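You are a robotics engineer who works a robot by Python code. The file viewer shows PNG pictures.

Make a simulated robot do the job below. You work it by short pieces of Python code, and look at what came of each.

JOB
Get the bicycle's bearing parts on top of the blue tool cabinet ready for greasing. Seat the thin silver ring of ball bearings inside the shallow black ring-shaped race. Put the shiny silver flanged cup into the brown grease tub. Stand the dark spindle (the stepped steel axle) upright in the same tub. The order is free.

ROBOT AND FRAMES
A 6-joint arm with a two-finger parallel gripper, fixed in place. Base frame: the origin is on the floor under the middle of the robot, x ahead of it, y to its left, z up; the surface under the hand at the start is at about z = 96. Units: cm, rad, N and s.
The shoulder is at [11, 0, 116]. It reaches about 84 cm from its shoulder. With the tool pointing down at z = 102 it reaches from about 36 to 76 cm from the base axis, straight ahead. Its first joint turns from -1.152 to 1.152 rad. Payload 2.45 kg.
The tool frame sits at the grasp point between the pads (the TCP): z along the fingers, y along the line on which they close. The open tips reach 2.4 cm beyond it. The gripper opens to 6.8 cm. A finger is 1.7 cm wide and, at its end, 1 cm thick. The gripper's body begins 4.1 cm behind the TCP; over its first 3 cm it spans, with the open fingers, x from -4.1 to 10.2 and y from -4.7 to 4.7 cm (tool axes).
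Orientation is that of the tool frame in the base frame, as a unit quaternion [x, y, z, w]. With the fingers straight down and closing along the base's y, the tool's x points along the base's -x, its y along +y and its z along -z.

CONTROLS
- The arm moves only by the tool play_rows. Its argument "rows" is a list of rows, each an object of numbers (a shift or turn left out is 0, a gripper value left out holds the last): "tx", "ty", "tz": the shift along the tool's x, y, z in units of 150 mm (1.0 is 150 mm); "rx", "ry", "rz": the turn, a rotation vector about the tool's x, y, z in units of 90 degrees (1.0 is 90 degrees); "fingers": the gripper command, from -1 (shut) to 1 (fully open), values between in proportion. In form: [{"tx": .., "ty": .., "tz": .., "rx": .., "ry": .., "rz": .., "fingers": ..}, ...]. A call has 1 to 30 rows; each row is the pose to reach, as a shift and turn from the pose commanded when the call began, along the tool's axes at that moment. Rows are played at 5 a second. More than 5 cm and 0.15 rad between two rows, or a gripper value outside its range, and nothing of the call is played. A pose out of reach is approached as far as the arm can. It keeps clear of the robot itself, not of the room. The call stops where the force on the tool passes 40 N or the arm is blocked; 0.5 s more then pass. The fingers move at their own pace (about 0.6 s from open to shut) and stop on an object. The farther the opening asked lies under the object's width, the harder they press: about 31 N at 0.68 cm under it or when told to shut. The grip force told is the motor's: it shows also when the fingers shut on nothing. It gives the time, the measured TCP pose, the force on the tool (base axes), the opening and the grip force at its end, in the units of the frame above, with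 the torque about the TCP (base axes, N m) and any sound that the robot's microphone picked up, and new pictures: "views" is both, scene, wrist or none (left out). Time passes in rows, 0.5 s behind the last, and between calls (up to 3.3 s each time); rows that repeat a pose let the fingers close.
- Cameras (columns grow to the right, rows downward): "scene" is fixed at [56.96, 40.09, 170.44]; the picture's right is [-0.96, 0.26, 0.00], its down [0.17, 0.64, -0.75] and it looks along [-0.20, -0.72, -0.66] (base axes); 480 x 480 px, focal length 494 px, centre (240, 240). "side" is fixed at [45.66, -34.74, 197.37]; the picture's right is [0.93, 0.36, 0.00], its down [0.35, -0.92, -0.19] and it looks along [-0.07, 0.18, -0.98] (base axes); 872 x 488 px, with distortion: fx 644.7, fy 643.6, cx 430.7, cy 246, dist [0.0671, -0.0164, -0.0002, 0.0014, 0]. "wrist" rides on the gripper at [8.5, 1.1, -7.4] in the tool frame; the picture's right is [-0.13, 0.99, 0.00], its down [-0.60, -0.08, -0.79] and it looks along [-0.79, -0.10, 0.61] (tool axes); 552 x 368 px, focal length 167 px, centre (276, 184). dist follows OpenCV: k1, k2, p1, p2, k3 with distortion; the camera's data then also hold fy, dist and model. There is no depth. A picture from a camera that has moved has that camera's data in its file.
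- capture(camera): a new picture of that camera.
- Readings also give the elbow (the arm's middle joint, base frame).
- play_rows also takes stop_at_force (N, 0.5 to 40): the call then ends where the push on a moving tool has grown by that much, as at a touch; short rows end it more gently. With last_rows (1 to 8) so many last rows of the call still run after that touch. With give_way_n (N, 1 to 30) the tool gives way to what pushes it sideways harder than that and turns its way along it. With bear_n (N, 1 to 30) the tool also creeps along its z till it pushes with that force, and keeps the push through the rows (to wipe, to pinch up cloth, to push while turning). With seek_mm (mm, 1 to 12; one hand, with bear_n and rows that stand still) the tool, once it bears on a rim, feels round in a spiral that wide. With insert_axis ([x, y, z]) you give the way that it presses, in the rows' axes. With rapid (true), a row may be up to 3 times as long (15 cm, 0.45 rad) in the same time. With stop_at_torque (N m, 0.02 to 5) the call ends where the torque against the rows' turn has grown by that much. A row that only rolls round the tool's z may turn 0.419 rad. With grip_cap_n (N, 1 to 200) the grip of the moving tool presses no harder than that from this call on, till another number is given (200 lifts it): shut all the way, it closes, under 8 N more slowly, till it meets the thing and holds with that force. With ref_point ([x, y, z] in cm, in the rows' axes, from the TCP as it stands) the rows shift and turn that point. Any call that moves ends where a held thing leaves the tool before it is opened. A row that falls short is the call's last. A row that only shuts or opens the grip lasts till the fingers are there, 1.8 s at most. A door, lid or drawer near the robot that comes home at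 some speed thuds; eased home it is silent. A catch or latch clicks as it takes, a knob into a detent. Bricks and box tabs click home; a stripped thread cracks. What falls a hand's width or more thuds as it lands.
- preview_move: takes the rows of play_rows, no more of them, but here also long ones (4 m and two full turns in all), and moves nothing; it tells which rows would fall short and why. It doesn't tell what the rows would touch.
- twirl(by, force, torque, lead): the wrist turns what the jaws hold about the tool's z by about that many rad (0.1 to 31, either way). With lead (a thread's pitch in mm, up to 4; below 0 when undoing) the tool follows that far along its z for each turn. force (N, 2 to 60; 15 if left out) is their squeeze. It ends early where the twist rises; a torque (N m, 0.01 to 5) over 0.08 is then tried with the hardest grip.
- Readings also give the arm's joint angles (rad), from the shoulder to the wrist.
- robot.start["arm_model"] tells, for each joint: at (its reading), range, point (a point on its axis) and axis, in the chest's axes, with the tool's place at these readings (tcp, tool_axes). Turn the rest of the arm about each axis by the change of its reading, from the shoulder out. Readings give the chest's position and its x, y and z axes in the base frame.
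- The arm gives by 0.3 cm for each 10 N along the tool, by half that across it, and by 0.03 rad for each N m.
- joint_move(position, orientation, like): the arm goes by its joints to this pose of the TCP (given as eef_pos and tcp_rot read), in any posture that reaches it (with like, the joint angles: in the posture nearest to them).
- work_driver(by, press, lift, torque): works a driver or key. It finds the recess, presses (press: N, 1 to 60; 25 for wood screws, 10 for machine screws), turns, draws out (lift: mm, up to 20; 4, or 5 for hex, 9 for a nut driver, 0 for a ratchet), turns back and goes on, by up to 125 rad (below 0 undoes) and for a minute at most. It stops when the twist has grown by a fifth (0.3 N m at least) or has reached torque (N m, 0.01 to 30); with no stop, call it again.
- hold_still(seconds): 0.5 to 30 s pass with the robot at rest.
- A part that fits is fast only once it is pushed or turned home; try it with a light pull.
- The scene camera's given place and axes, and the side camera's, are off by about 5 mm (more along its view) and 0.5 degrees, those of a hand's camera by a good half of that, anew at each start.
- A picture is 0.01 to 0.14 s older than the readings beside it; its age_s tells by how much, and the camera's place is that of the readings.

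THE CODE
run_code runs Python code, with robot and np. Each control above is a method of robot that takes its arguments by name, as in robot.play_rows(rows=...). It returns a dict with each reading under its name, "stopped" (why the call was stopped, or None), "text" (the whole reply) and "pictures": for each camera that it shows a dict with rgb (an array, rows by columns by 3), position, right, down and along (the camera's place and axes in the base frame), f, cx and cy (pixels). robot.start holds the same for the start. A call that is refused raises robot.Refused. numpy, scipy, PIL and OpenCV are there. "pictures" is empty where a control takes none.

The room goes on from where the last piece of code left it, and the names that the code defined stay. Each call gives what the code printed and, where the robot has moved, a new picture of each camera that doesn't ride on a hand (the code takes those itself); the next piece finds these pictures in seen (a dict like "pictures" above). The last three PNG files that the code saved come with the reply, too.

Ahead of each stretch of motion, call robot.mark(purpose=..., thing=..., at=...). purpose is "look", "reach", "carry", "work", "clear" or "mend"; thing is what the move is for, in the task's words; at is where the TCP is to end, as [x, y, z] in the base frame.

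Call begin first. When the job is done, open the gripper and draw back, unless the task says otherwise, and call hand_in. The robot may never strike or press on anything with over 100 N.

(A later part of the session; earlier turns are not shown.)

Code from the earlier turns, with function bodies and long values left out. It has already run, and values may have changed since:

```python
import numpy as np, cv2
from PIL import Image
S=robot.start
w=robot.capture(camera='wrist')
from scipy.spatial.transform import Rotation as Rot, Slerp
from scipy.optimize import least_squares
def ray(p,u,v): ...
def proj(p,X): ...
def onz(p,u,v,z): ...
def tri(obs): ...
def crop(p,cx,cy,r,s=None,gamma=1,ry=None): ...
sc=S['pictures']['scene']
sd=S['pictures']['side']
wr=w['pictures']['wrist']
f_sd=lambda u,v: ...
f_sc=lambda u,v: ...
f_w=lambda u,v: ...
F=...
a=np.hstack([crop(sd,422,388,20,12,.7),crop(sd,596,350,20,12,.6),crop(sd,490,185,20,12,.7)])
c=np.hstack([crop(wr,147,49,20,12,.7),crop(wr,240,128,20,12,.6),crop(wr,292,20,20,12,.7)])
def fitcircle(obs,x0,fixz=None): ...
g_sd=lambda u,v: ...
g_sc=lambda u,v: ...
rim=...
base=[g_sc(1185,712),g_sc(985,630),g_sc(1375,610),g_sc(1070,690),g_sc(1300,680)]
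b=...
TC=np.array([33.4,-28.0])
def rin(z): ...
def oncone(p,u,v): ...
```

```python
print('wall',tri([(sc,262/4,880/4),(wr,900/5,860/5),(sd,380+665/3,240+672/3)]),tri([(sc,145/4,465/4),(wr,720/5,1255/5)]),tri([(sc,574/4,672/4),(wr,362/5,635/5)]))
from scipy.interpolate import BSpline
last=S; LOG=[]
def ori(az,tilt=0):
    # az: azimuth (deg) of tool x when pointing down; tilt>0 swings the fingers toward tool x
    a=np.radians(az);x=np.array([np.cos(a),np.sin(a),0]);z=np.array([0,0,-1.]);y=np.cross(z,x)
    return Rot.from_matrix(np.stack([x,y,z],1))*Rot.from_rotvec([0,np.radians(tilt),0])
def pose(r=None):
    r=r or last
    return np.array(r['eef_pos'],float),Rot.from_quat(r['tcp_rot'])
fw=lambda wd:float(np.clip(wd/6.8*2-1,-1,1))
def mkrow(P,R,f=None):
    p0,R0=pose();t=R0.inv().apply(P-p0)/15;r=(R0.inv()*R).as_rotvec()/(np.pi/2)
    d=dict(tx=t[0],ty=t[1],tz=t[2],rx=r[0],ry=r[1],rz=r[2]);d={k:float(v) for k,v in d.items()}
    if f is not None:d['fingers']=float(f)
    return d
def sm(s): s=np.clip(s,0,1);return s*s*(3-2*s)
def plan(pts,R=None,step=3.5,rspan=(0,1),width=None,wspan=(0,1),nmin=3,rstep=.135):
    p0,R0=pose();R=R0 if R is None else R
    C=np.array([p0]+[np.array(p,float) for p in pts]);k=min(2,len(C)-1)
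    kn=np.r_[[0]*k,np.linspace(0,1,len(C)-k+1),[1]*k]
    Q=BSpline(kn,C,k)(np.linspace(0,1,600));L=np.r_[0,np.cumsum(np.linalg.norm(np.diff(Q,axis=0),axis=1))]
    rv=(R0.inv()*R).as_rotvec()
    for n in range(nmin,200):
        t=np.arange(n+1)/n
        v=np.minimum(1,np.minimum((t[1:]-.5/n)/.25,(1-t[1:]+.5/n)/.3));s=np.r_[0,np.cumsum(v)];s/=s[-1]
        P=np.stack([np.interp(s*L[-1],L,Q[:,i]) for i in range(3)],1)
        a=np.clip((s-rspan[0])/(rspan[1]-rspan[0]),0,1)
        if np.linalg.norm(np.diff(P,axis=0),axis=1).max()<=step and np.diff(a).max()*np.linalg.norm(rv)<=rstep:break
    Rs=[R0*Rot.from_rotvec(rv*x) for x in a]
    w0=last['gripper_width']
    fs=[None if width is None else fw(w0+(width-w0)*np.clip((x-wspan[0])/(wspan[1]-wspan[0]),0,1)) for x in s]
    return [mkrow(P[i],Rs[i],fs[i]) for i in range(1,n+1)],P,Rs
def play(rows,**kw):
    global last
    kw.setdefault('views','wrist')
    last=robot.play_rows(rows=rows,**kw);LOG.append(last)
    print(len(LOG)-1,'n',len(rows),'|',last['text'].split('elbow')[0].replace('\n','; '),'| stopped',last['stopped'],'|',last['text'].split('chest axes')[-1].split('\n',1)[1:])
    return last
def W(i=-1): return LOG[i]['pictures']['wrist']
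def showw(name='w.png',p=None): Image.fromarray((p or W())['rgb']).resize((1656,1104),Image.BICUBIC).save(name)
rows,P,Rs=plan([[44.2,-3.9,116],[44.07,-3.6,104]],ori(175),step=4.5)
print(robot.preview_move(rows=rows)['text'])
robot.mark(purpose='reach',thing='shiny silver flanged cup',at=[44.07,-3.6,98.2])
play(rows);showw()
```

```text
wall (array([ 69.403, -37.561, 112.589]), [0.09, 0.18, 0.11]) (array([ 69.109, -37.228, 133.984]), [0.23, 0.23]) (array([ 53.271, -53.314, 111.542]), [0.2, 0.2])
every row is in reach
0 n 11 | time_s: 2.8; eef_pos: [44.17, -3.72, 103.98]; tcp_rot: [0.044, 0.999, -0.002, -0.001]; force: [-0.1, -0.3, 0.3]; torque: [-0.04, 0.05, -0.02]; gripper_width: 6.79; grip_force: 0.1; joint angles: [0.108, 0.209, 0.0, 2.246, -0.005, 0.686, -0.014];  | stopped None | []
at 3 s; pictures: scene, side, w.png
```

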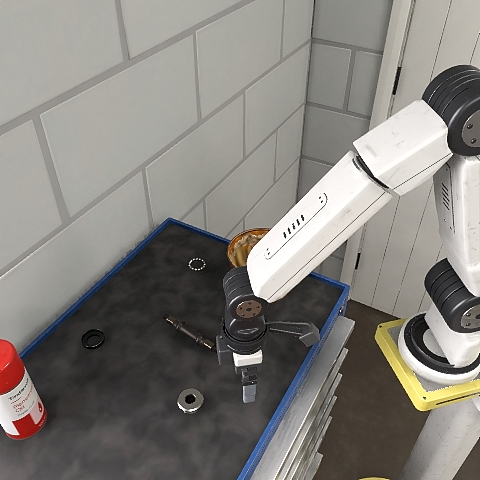

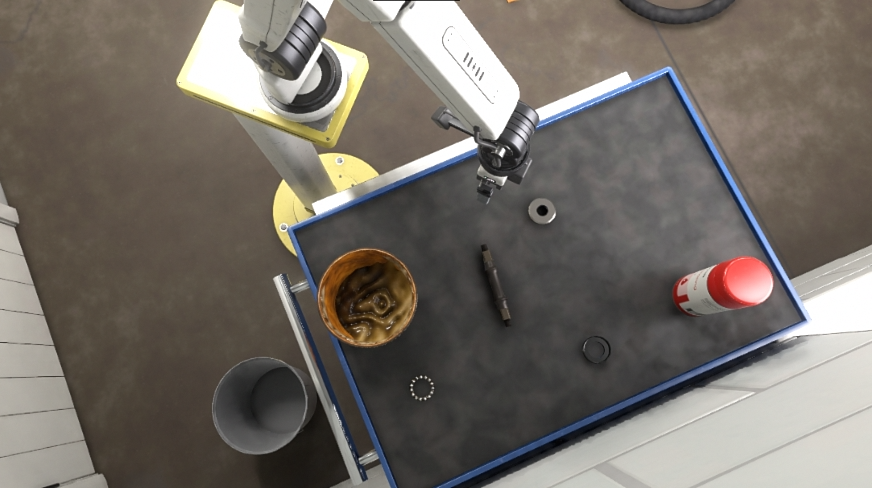

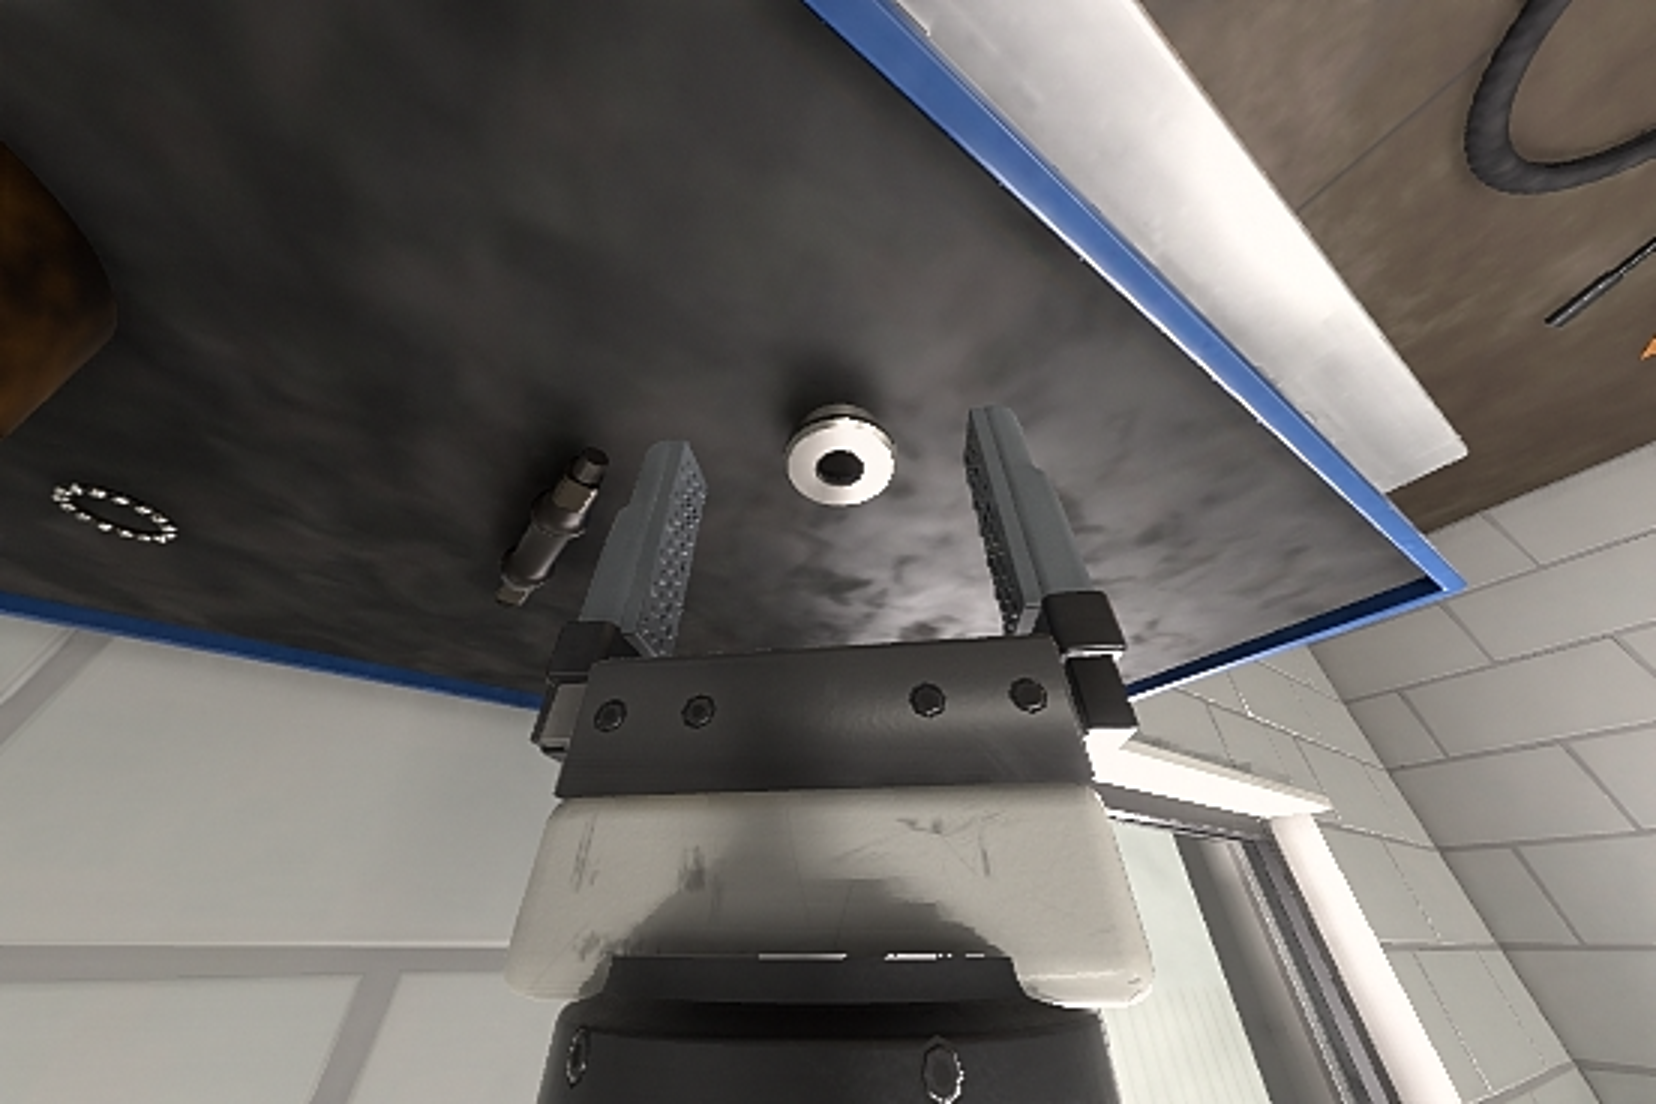

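```python
def cap(c): return robot.capture(camera=c)['pictures'][c]
sd1,sc1,w1=cap('side'),cap('scene'),cap('wrist')
a=np.hstack([crop(seen['side'],542,211,20,12,.7),crop(seen['scene'],190,401,20,12,.7),crop(W(),280,152,24,10,1)])
b=np.hstack([crop(sd1,542,211,20,12,.7),crop(sc1,190,401,20,12,.7),crop(w1,280,152,24,10,1)])
Image.fromarray(np.vstack([a,b])).save('a.png')
Image.fromarray(crop(w1,270,170,110,7,.7,ry=60)).save('b.png')
print(W()['position'],w1['position'])
```

```text
[ 35.8   -1.86 111.36] [ 35.82  -1.86 111.37]
at 3 s; pictures: a.png, b.png
```

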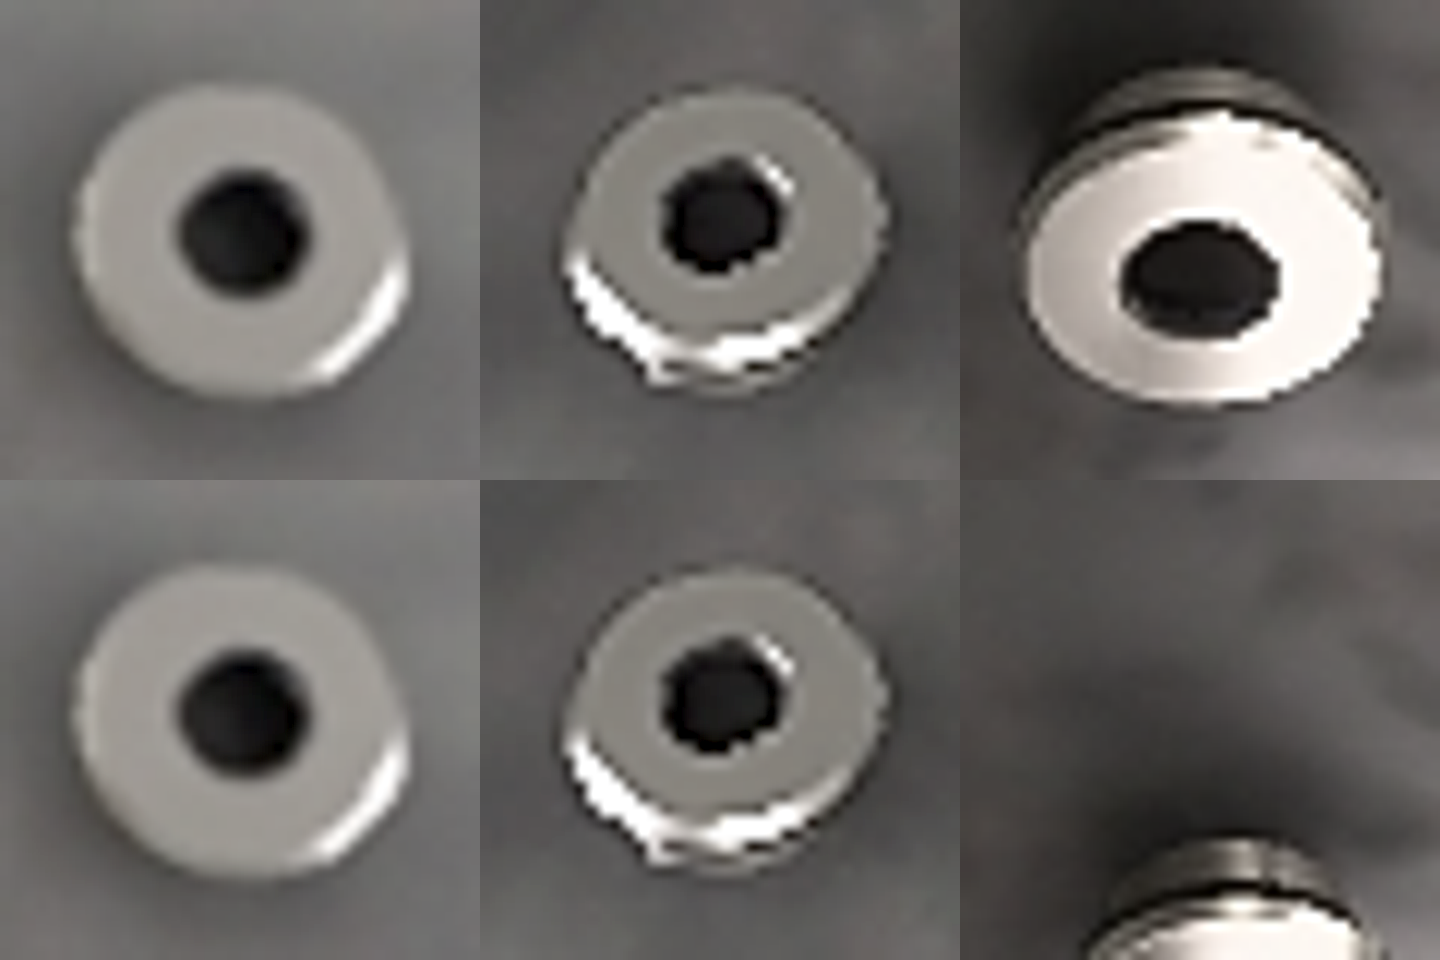

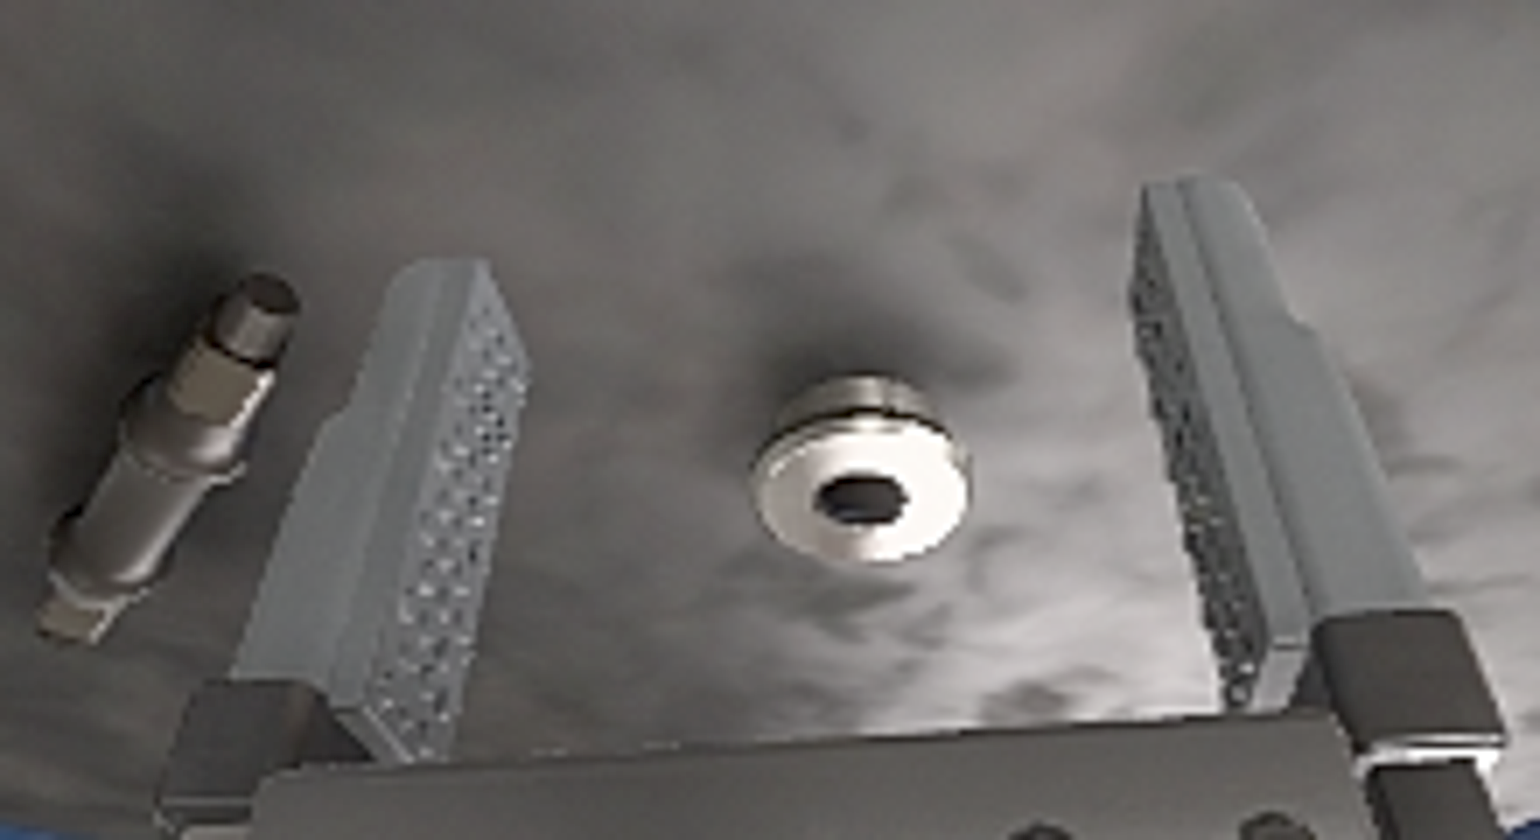

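```python
w2=cap('wrist')
o=[(sd1,522+244/12,191+233/12),(sc1,170+(723-480)/12,381+212/12),(w1,160+861/7,110+499/7)]
print(tri(o),[onz(*q,96.8) for q in o])
print('sp1',tri([(w1,160+267/7,110+295/7),f_sd(816,420),f_w(497,76)]))
print('ring',tri([(w1,117/3,514/3),f_sd(569,992),f_w(294,98)]))
print('c3',tri([(w1,1466/3,584/3),(sd,670,67),(wr,402.5,98)]))
p0,R0=pose()
def t2b(x,r=None):
    p,R=pose(r);return p+R.apply(x)
tips=np.array([[.85,-3.4,2.4],[-.85,-3.4,2.4],[.85,3.4,2.4],[-.85,3.4,2.4]])
print((proj(w1,t2b(tips))-[160,110])*7)
print('cup base near edge',[onz(w1,160+860/7,110+373/7,z) for z in(95,95.3,95.6)])
print('dia',np.linalg.norm(onz(w1,160+750/7,110+485/7,96.7)-onz(w1,160+973/7,110+480/7,96.7)))
Image.fromarray(crop(w2,283,178,30,20,1)).save('a.png')
```

```text
(array([53.279, -4.644, 97.159]), [0.1, 0.23, 0.24]) [array([53.205, -4.538, 96.8  ]), array([53.3  , -4.595, 96.8  ]), array([53.952, -4.942, 96.8  ])]
sp1 (array([ 46.393, -13.305,  97.061]), [0.03, 0.07, 0.1])
ring (array([ 45.396, -37.296,  96.11 ]), [0.13, 0.16, 0.16])
c3 (array([64.742, 26.221, 96.363]), [0.05, 0.08, 0.12])
[[ 485.975  253.211]
 [ 536.497  366.166]
 [1140.393  183.703]
 [1126.55   309.85 ]]
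cup base near edge [array([52.248, -4.605, 95.   ]), array([51.947, -4.554, 95.3  ]), array([51.646, -4.504, 95.6  ])]
dia 4.409359411979422
at 3 s; pictures: a.png
```

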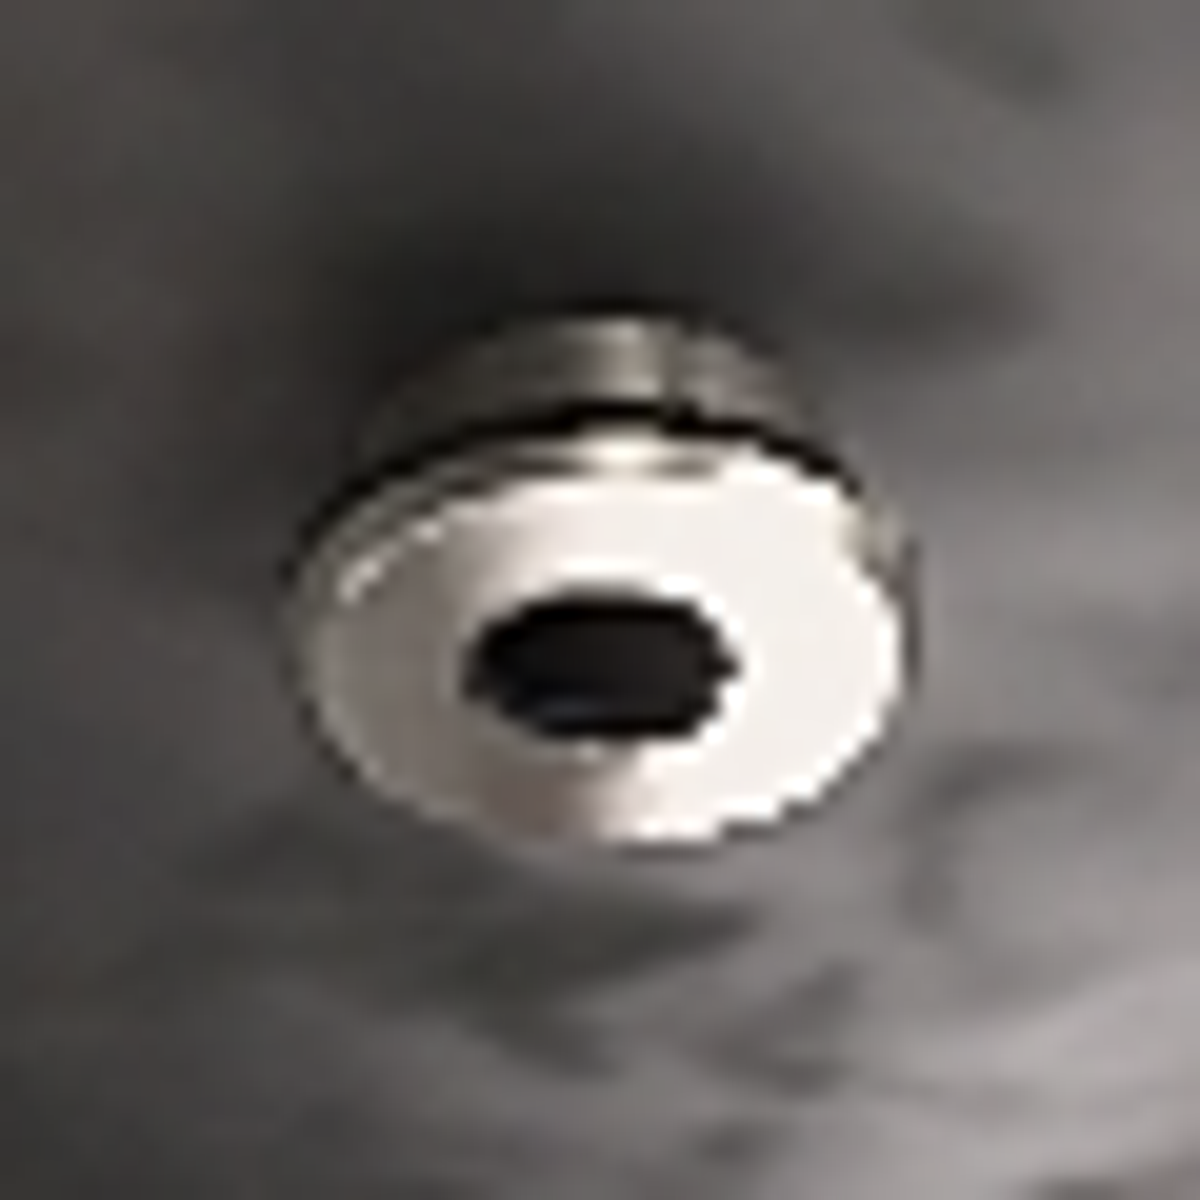

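```python
robot.mark(purpose='reach',thing='shiny silver flanged cup',at=[53.12,-4.7,98.75])
rows,P,Rs=plan([[53.12,-4.7,103.5],[53.12,-4.7,98.75]],ori(175),step=2.2)
play(rows);w3=cap('wrist');showw(p=w3)
Image.fromarray(crop(w3,270,160,80,9,.8,ry=50)).save('b.png')
```

```text
1 n 8 | time_s: 4.9; eef_pos: [53.07, -4.71, 98.73]; tcp_rot: [0.044, 0.999, 0.003, 0.0]; force: [0.7, 0.8, -0.6]; torque: [-0.03, 0.01, -0.04]; gripper_width: 6.79; grip_force: 0.3; joint angles: [0.113, 0.545, 0.0, 1.929, 0.009, 0.668, -0.03];  | stopped None | []
at 5 s; pictures: scene, side, w.png, b.png
```

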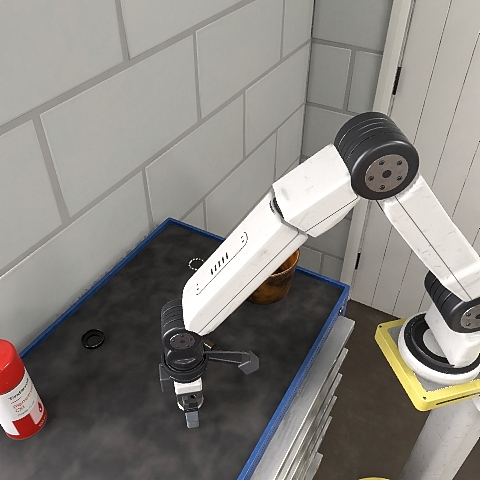

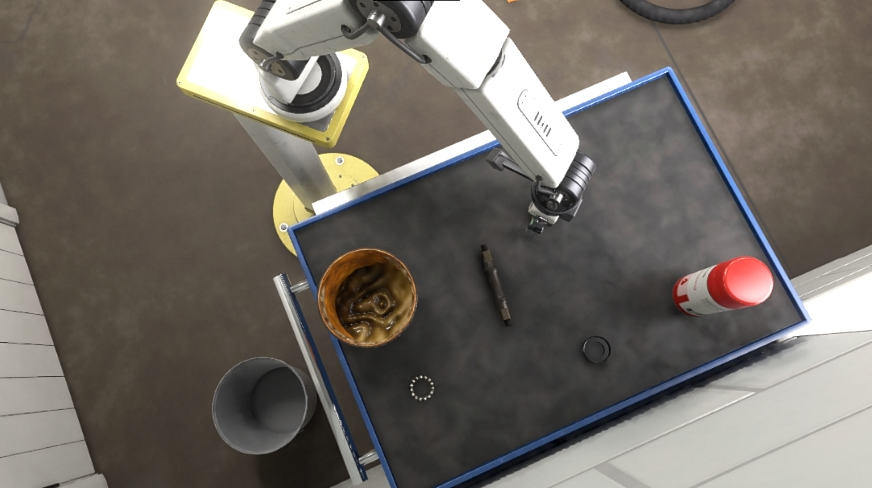

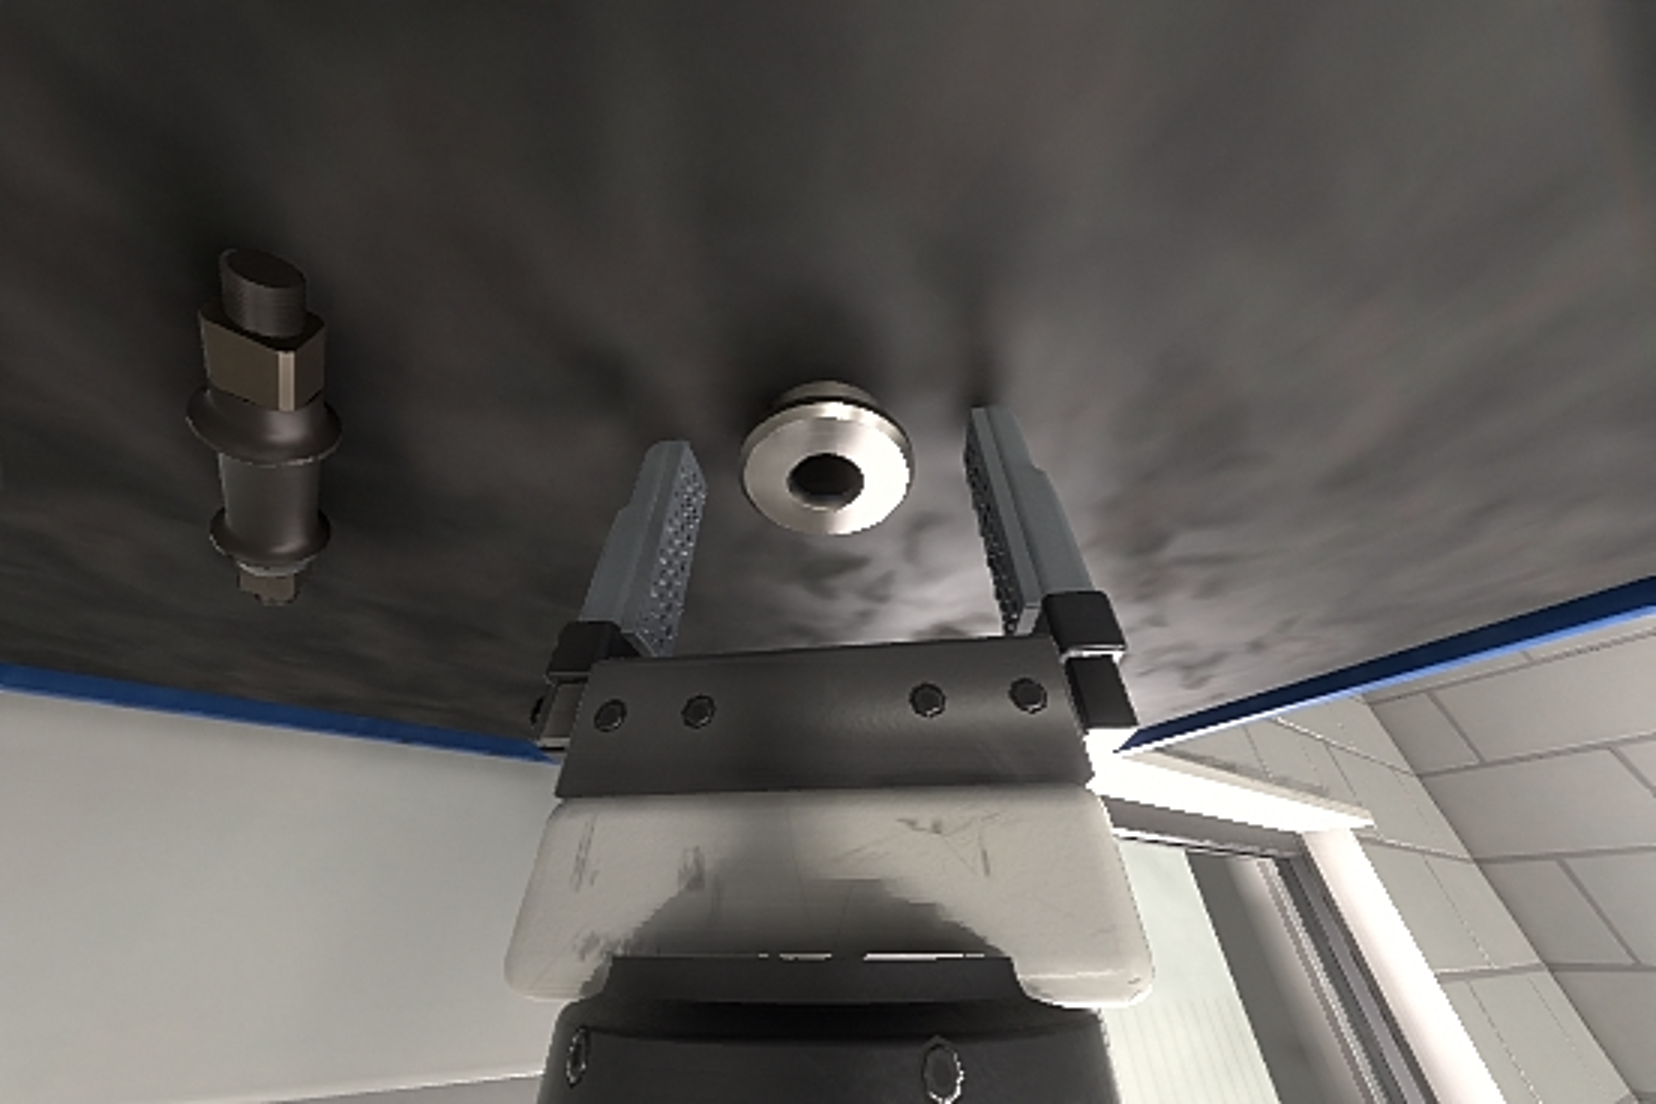

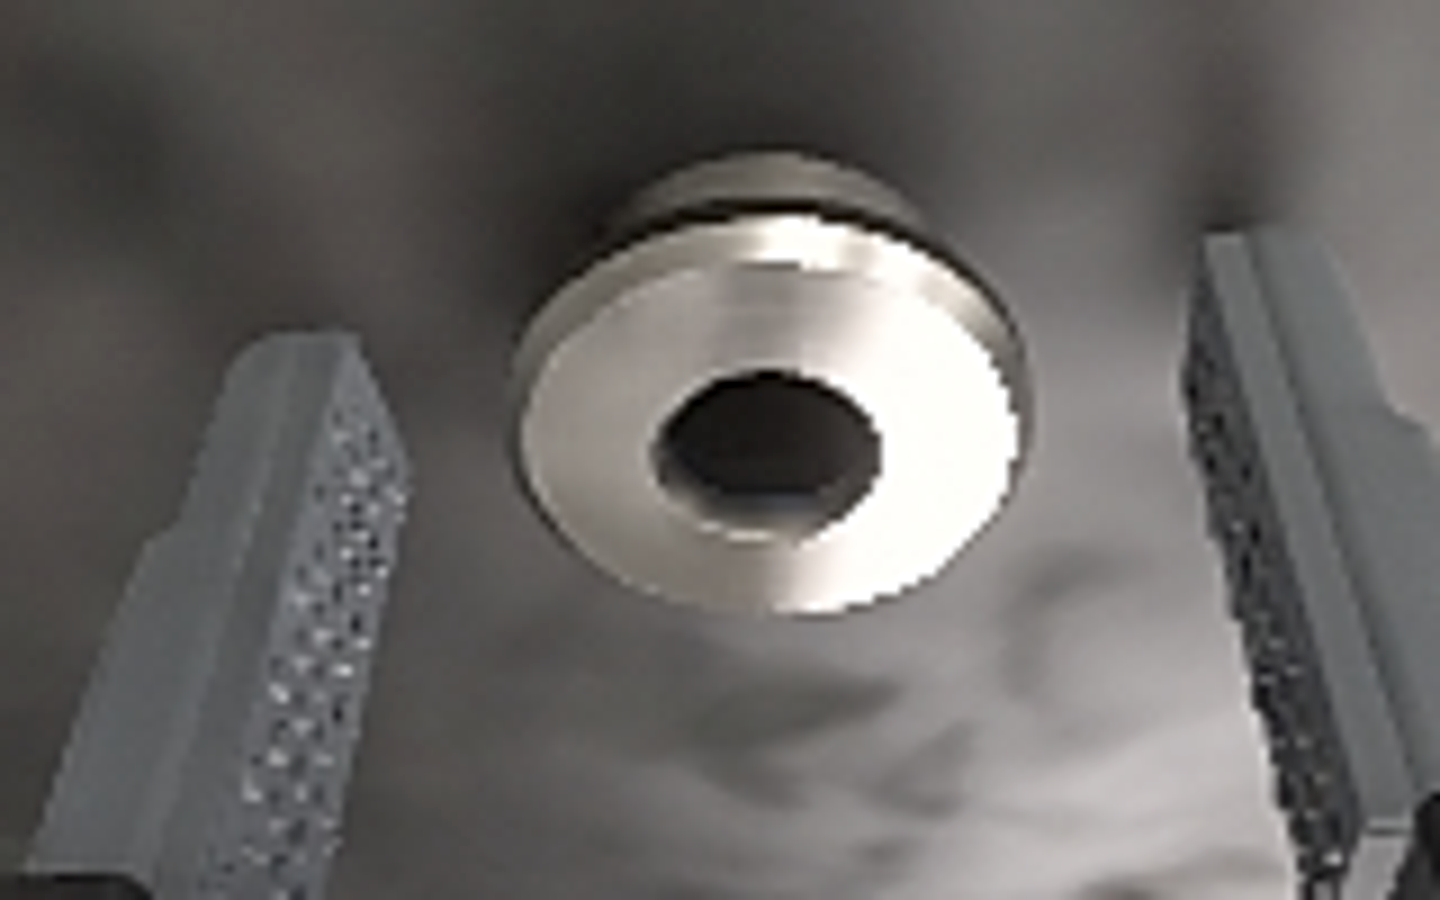

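```python
h=lambda u,v:(w3,190+u/9,110+v/9)
print(tri([h(770,458),o[0],o[2]]))
for z in(97.1,97.3,97.5,97.7):
    print(z,onz(*h(770,458),z),fitcircle([h(520,440),h(1020,440),h(760,263),h(790,617),h(580,325),h(960,335),h(590,560),h(970,545)],[53,-4.7,z,2.1],fixz=z))
print('sp1',tri([(w1,160+267/7,110+295/7),(w3,264/3,269/3),f_sd(816,420),f_w(497,76)]))
for z in (95.5,95.7,95.9,96.1):print(z,onz(*h(765,150),z))
```

```text
(array([53.109, -4.815, 97.461]), [0.11, 0.09, 0.02])
97.1 [53.369 -4.97  97.1  ] (array([53.432, -4.993, 97.1  ,  2.038]), np.float64(0.5569773488988903))
97.3 [53.177 -4.927 97.3  ] (array([53.239, -4.95 , 97.3  ,  1.993]), np.float64(0.5568847436925507))
97.5 [52.985 -4.885 97.5  ] (array([ 53.045,  -4.906, -13.606,   1.948]), np.float64(0.5568062609148873))
97.7 [52.792 -4.842 97.7  ] (array([52.852, -4.863, 97.27 ,  1.902]), np.float64(0.5569554019711285))
sp1 (array([ 46.402, -13.302,  97.004]), [0.03, 0.04, 0.07, 0.11])
95.5 [51.566 -4.602 95.5  ]
95.7 [51.437 -4.572 95.7  ]
95.9 [51.308 -4.543 95.9  ]
96.1 [51.179 -4.513 96.1  ]
at 5 s; pictures: none, as the robot has not moved
```

```python
play([{'fingers':-1}],views='none')
if 3.6<last['gripper_width']<4.7:
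    robot.mark(purpose='carry',thing='shiny silver flanged cup',at=[30.7,-27.3,100])
    rows,P,Rs=plan([[52.5,-5.3,108],[38,-19,116],[31,-27,113.5]],ori(170),step=4)
    print(robot.preview_move(rows=rows)['text'])
    play(rows);w4=cap('wrist');showw(p=w4)
    Image.fromarray(crop(w4,276,100,90,8,.7,ry=85)).save('b.png')
```

```text
2 n 1 | time_s: 6.0; eef_pos: [53.08, -4.73, 98.74]; tcp_rot: [0.044, 0.999, 0.003, 0.0]; force: [0.2, 0.2, -0.3]; mean force: [0.04, -0.22, -0.01]; torque: [0.0, -0.03, -0.02]; gripper_width: 4.13; grip_force: 31.4; joint angles: [0.113, 0.545, 0.0, 1.929, 0.009, 0.668, -0.03];  | stopped None | []
every row is in reach
3 n 14 | time_s: 9.1; eef_pos: [30.96, -27.02, 113.6]; tcp_rot: [0.084, 0.996, 0.001, 0.003]; force: [0.2, -0.4, 0.1]; torque: [-0.02, 0.0, -0.03]; gripper_width: 4.13; grip_force: 31.4; joint angles: [0.934, 0.01, 0.0, 2.14, 0.005, 0.988, -0.77];  | stopped None | []
at 9 s; pictures: scene, side, w.png, b.png
```

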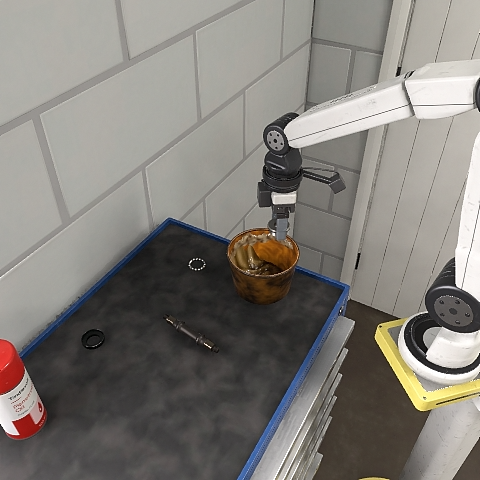

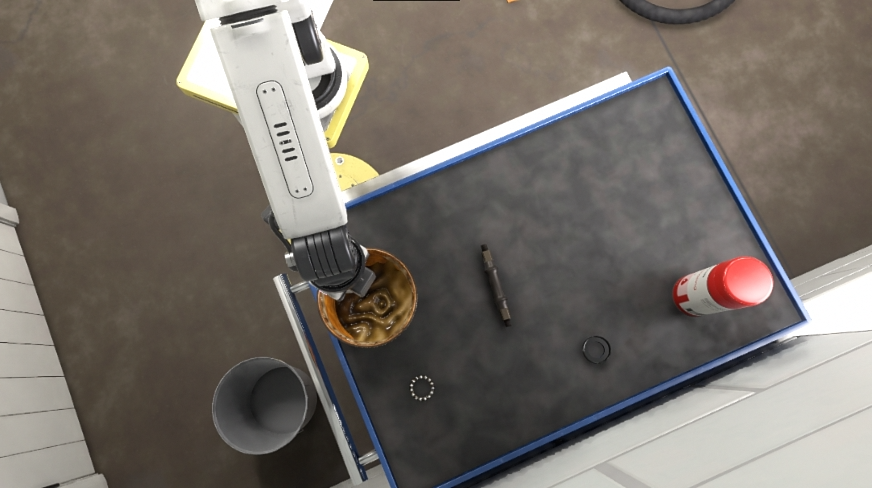

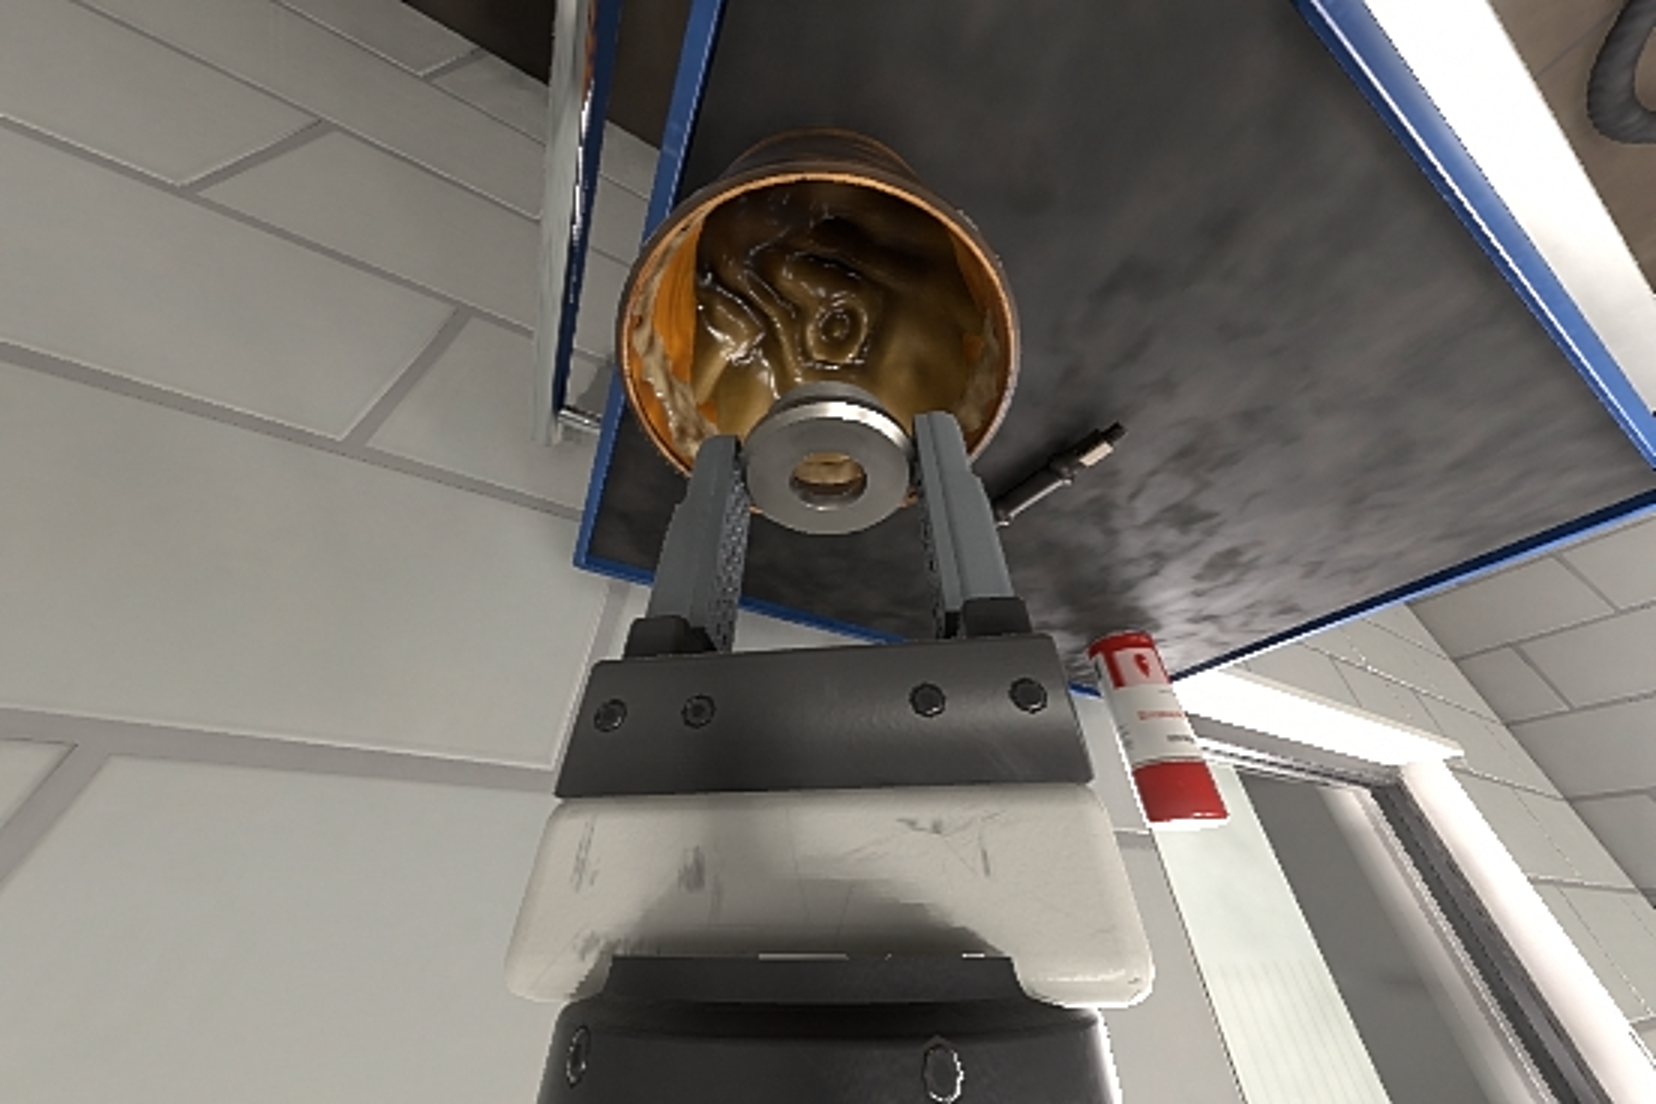

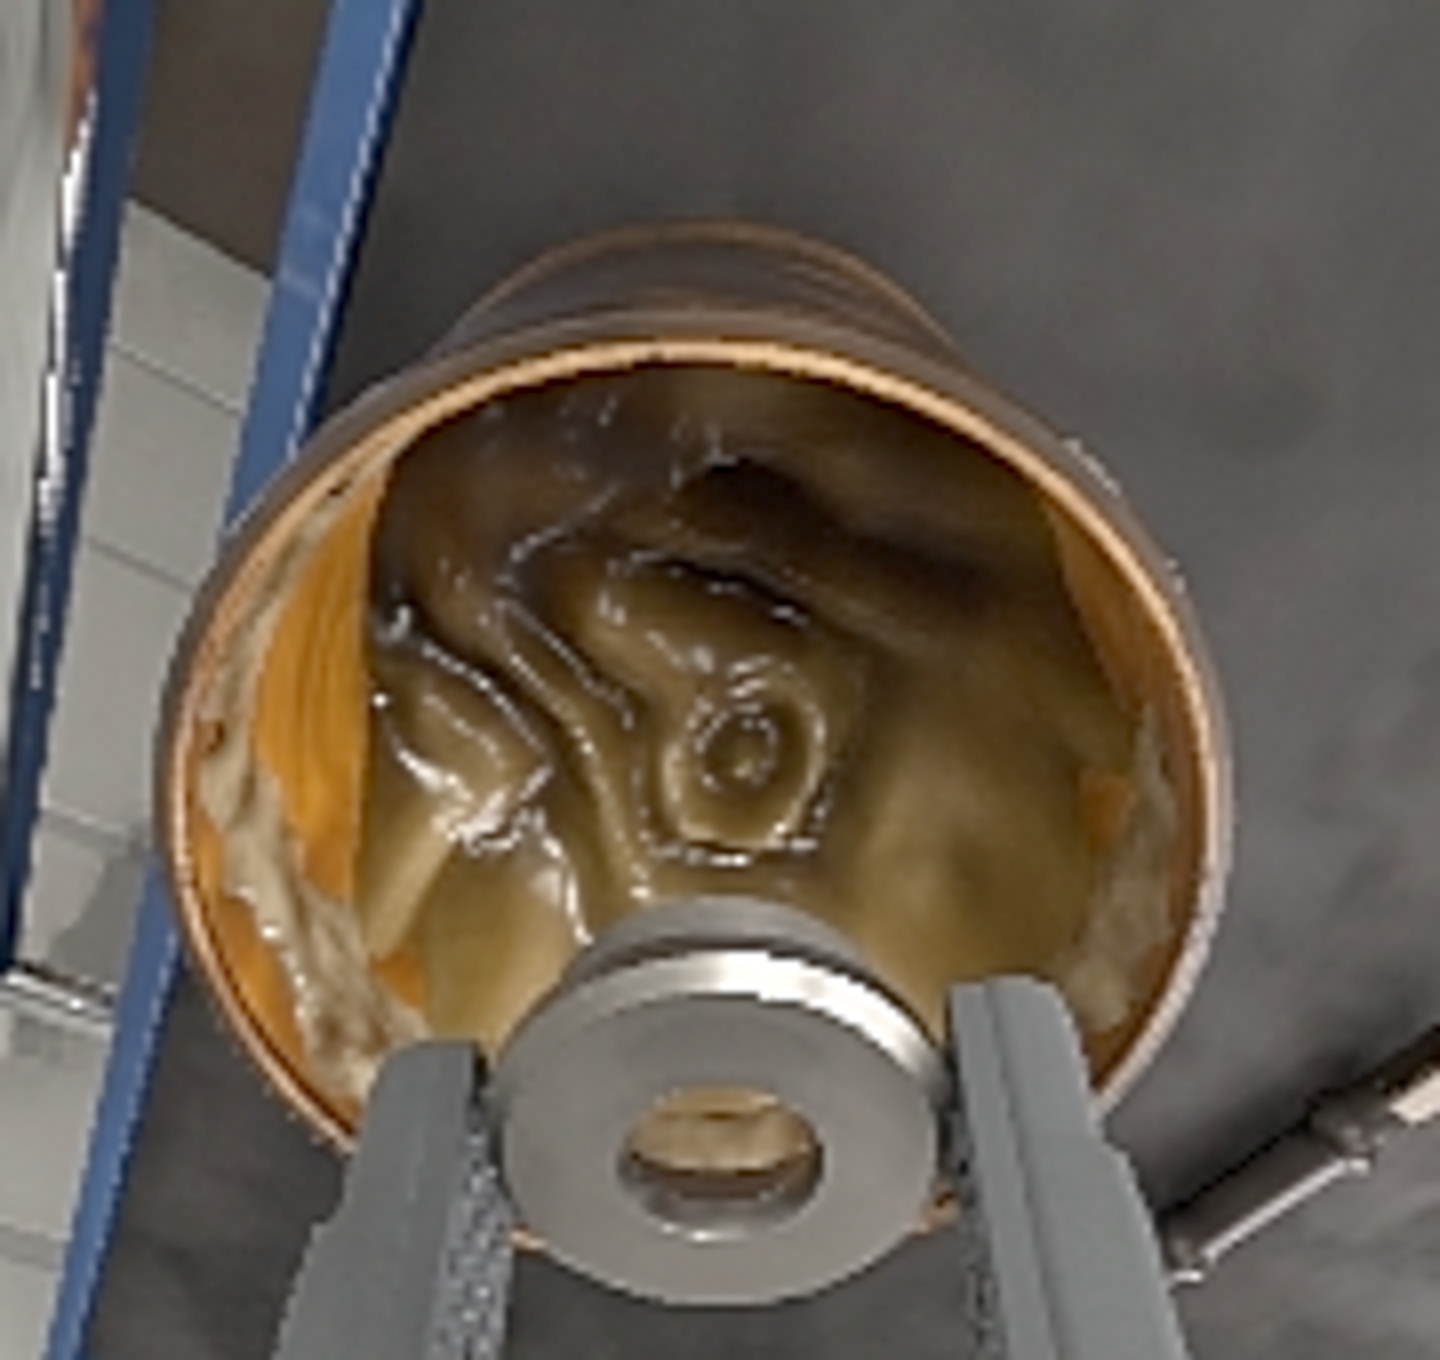

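```python
h4=lambda u,v:(w4,186+u/8,15+v/8)
rim2=[h4(700,350),h4(450,405),h4(270,555),h4(180,800),h4(230,1000),h4(340,1140),h4(950,415),h4(1130,590),h4(1215,820),h4(1170,1010),h4(530,1242),h4(935,1218)]
rs=[g_sd(400,50),g_sd(56,400),g_sd(734,400),g_sd(390,728),g_sd(157,146),g_sd(633,151),g_sd(151,626),g_sd(632,632)]
print(fitcircle(rim2,[33.4,-28,104.8,7]));print(fitcircle(rim2+rs,[33.4,-28,104.8,7]))
print('dimple ctr',tri([h4(740,765),g_sd(495,433)]))
print('dimple ring',tri([h4(745,765),g_sd(492,430)]))
print('tail',tri([h4(610,600),g_sd(343,452)]))
print('dark trough',tri([h4(730,470),g_sd(345,330)]))
print('peak',tri([h4(370,965),g_sc(1075,235)]))
for uv in [(372,540),(365,700),(1060,530),(1110,690)]:
    print(onz(*h4(*uv),97.3))
print('base',onz(*h4(710,220),95.9))
# top-down views at z=97.7
def ortho(p,c,z,half=8,s=50,g=.7):
    n=int(2*half*s);u=(np.arange(n)+.5)/s-half
    X,Y=np.meshgrid(c[0]+u,c[1]-u)
    q=proj(p,np.stack([X.ravel(),Y.ravel(),np.full(X.size,z)],1)).reshape(n,n,2).astype(np.float32)-.5
    a=cv2.remap(p['rgb'],q[...,0],q[...,1],cv2.INTER_CUBIC)
    return (255*(a/255.)**g).astype(np.uint8)
Image.fromarray(np.hstack([ortho(sd,TC,97.7),ortho(w4,TC,97.7)])).save('a.png')
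```

```text
(array([ 24.13 , -24.934, 118.841,   0.861]), np.float64(1.4487420007022276))
(array([ 33.515, -28.091, 105.204,   6.839]), np.float64(2.052060529095546))
dimple ctr (array([ 34.925, -27.818,  98.203]), [0.02, 0.02])
dimple ring (array([ 34.866, -27.752,  98.338]), [0.06, 0.06])
tail (array([ 31.904, -29.272,  97.437]), [0.11, 0.11])
dark trough (array([ 30.822, -26.782,  97.069]), [0.03, 0.03])
peak (array([ 34.636, -34.221, 101.227]), [0.37, 0.37])
[ 30.015 -32.54   97.3  ]
[ 32.308 -33.936  97.3  ]
[ 33.131 -21.906  97.3  ]
[ 36.005 -21.322  97.3  ]
base [ 28.057 -26.213  95.9  ]
at 9 s; pictures: a.png
```

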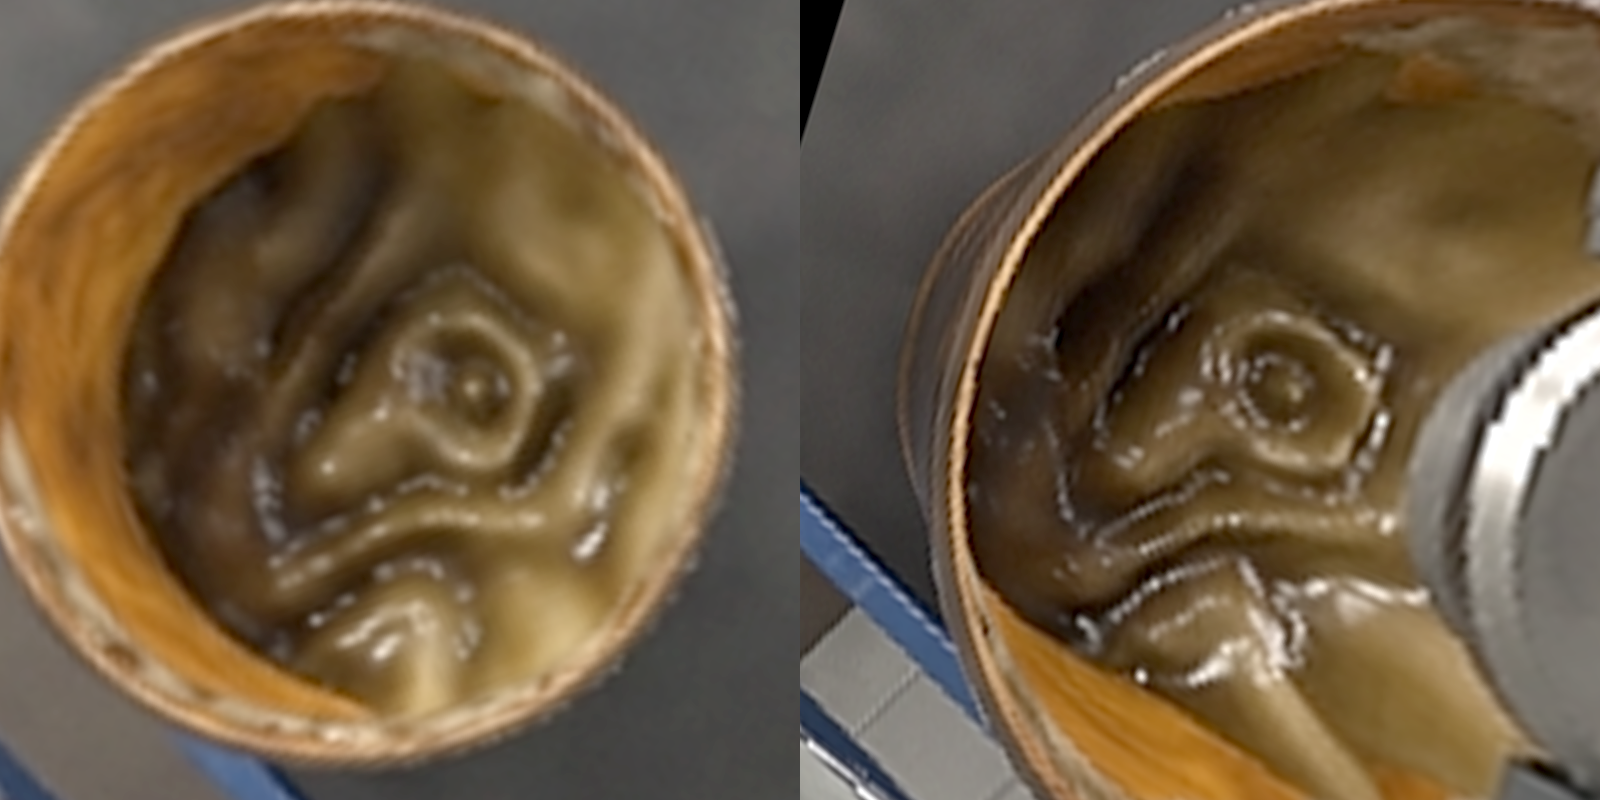

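```python
robot.mark(purpose='carry',thing='shiny silver flanged cup',at=[30.8,-27.4,99.9])
rows,P,Rs=plan([[30.8,-27.4,108],[30.8,-27.4,102]],ori(168),step=2.5)
play(rows)
p0,R0=pose()
rows=[mkrow(np.array([30.8,-27.4,z]),ori(168)) for z in np.arange(p0[2]-.3,99.15,-.25)]
play(rows,stop_at_force=3);w5=cap('wrist');showw(p=w5)
```

```text
4 n 7 | time_s: 10.9; eef_pos: [30.85, -27.3, 101.82]; tcp_rot: [0.104, 0.995, -0.002, -0.001]; force: [-0.5, 0.5, -0.4]; torque: [-0.03, 0.0, -0.03]; gripper_width: 4.13; grip_force: 31.4; joint angles: [0.942, 0.272, 0.0, 2.241, -0.005, 0.63, -0.728];  | stopped None | []
5 n 10 | time_s: 13.1; eef_pos: [30.86, -27.5, 100.27]; tcp_rot: [0.108, 0.994, -0.001, -0.002]; force: [-0.7, 0.4, 0.6]; torque: [0.01, 0.0, 0.02]; gripper_width: 4.13; grip_force: 30.7; joint angles: [0.944, 0.318, 0.0, 2.244, -0.007, 0.581, -0.721];  | stopped stopped in row 8: the force on the tool changed by as much as was asked; the commanded pose now lies on the row's line, as far along as the tool got | ["stopped in row 8: the force on the tool changed by as much as was asked; the commanded pose now lies on the row's line, as far along as the tool got"]
at 13 s; pictures: scene, side, w.png
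```

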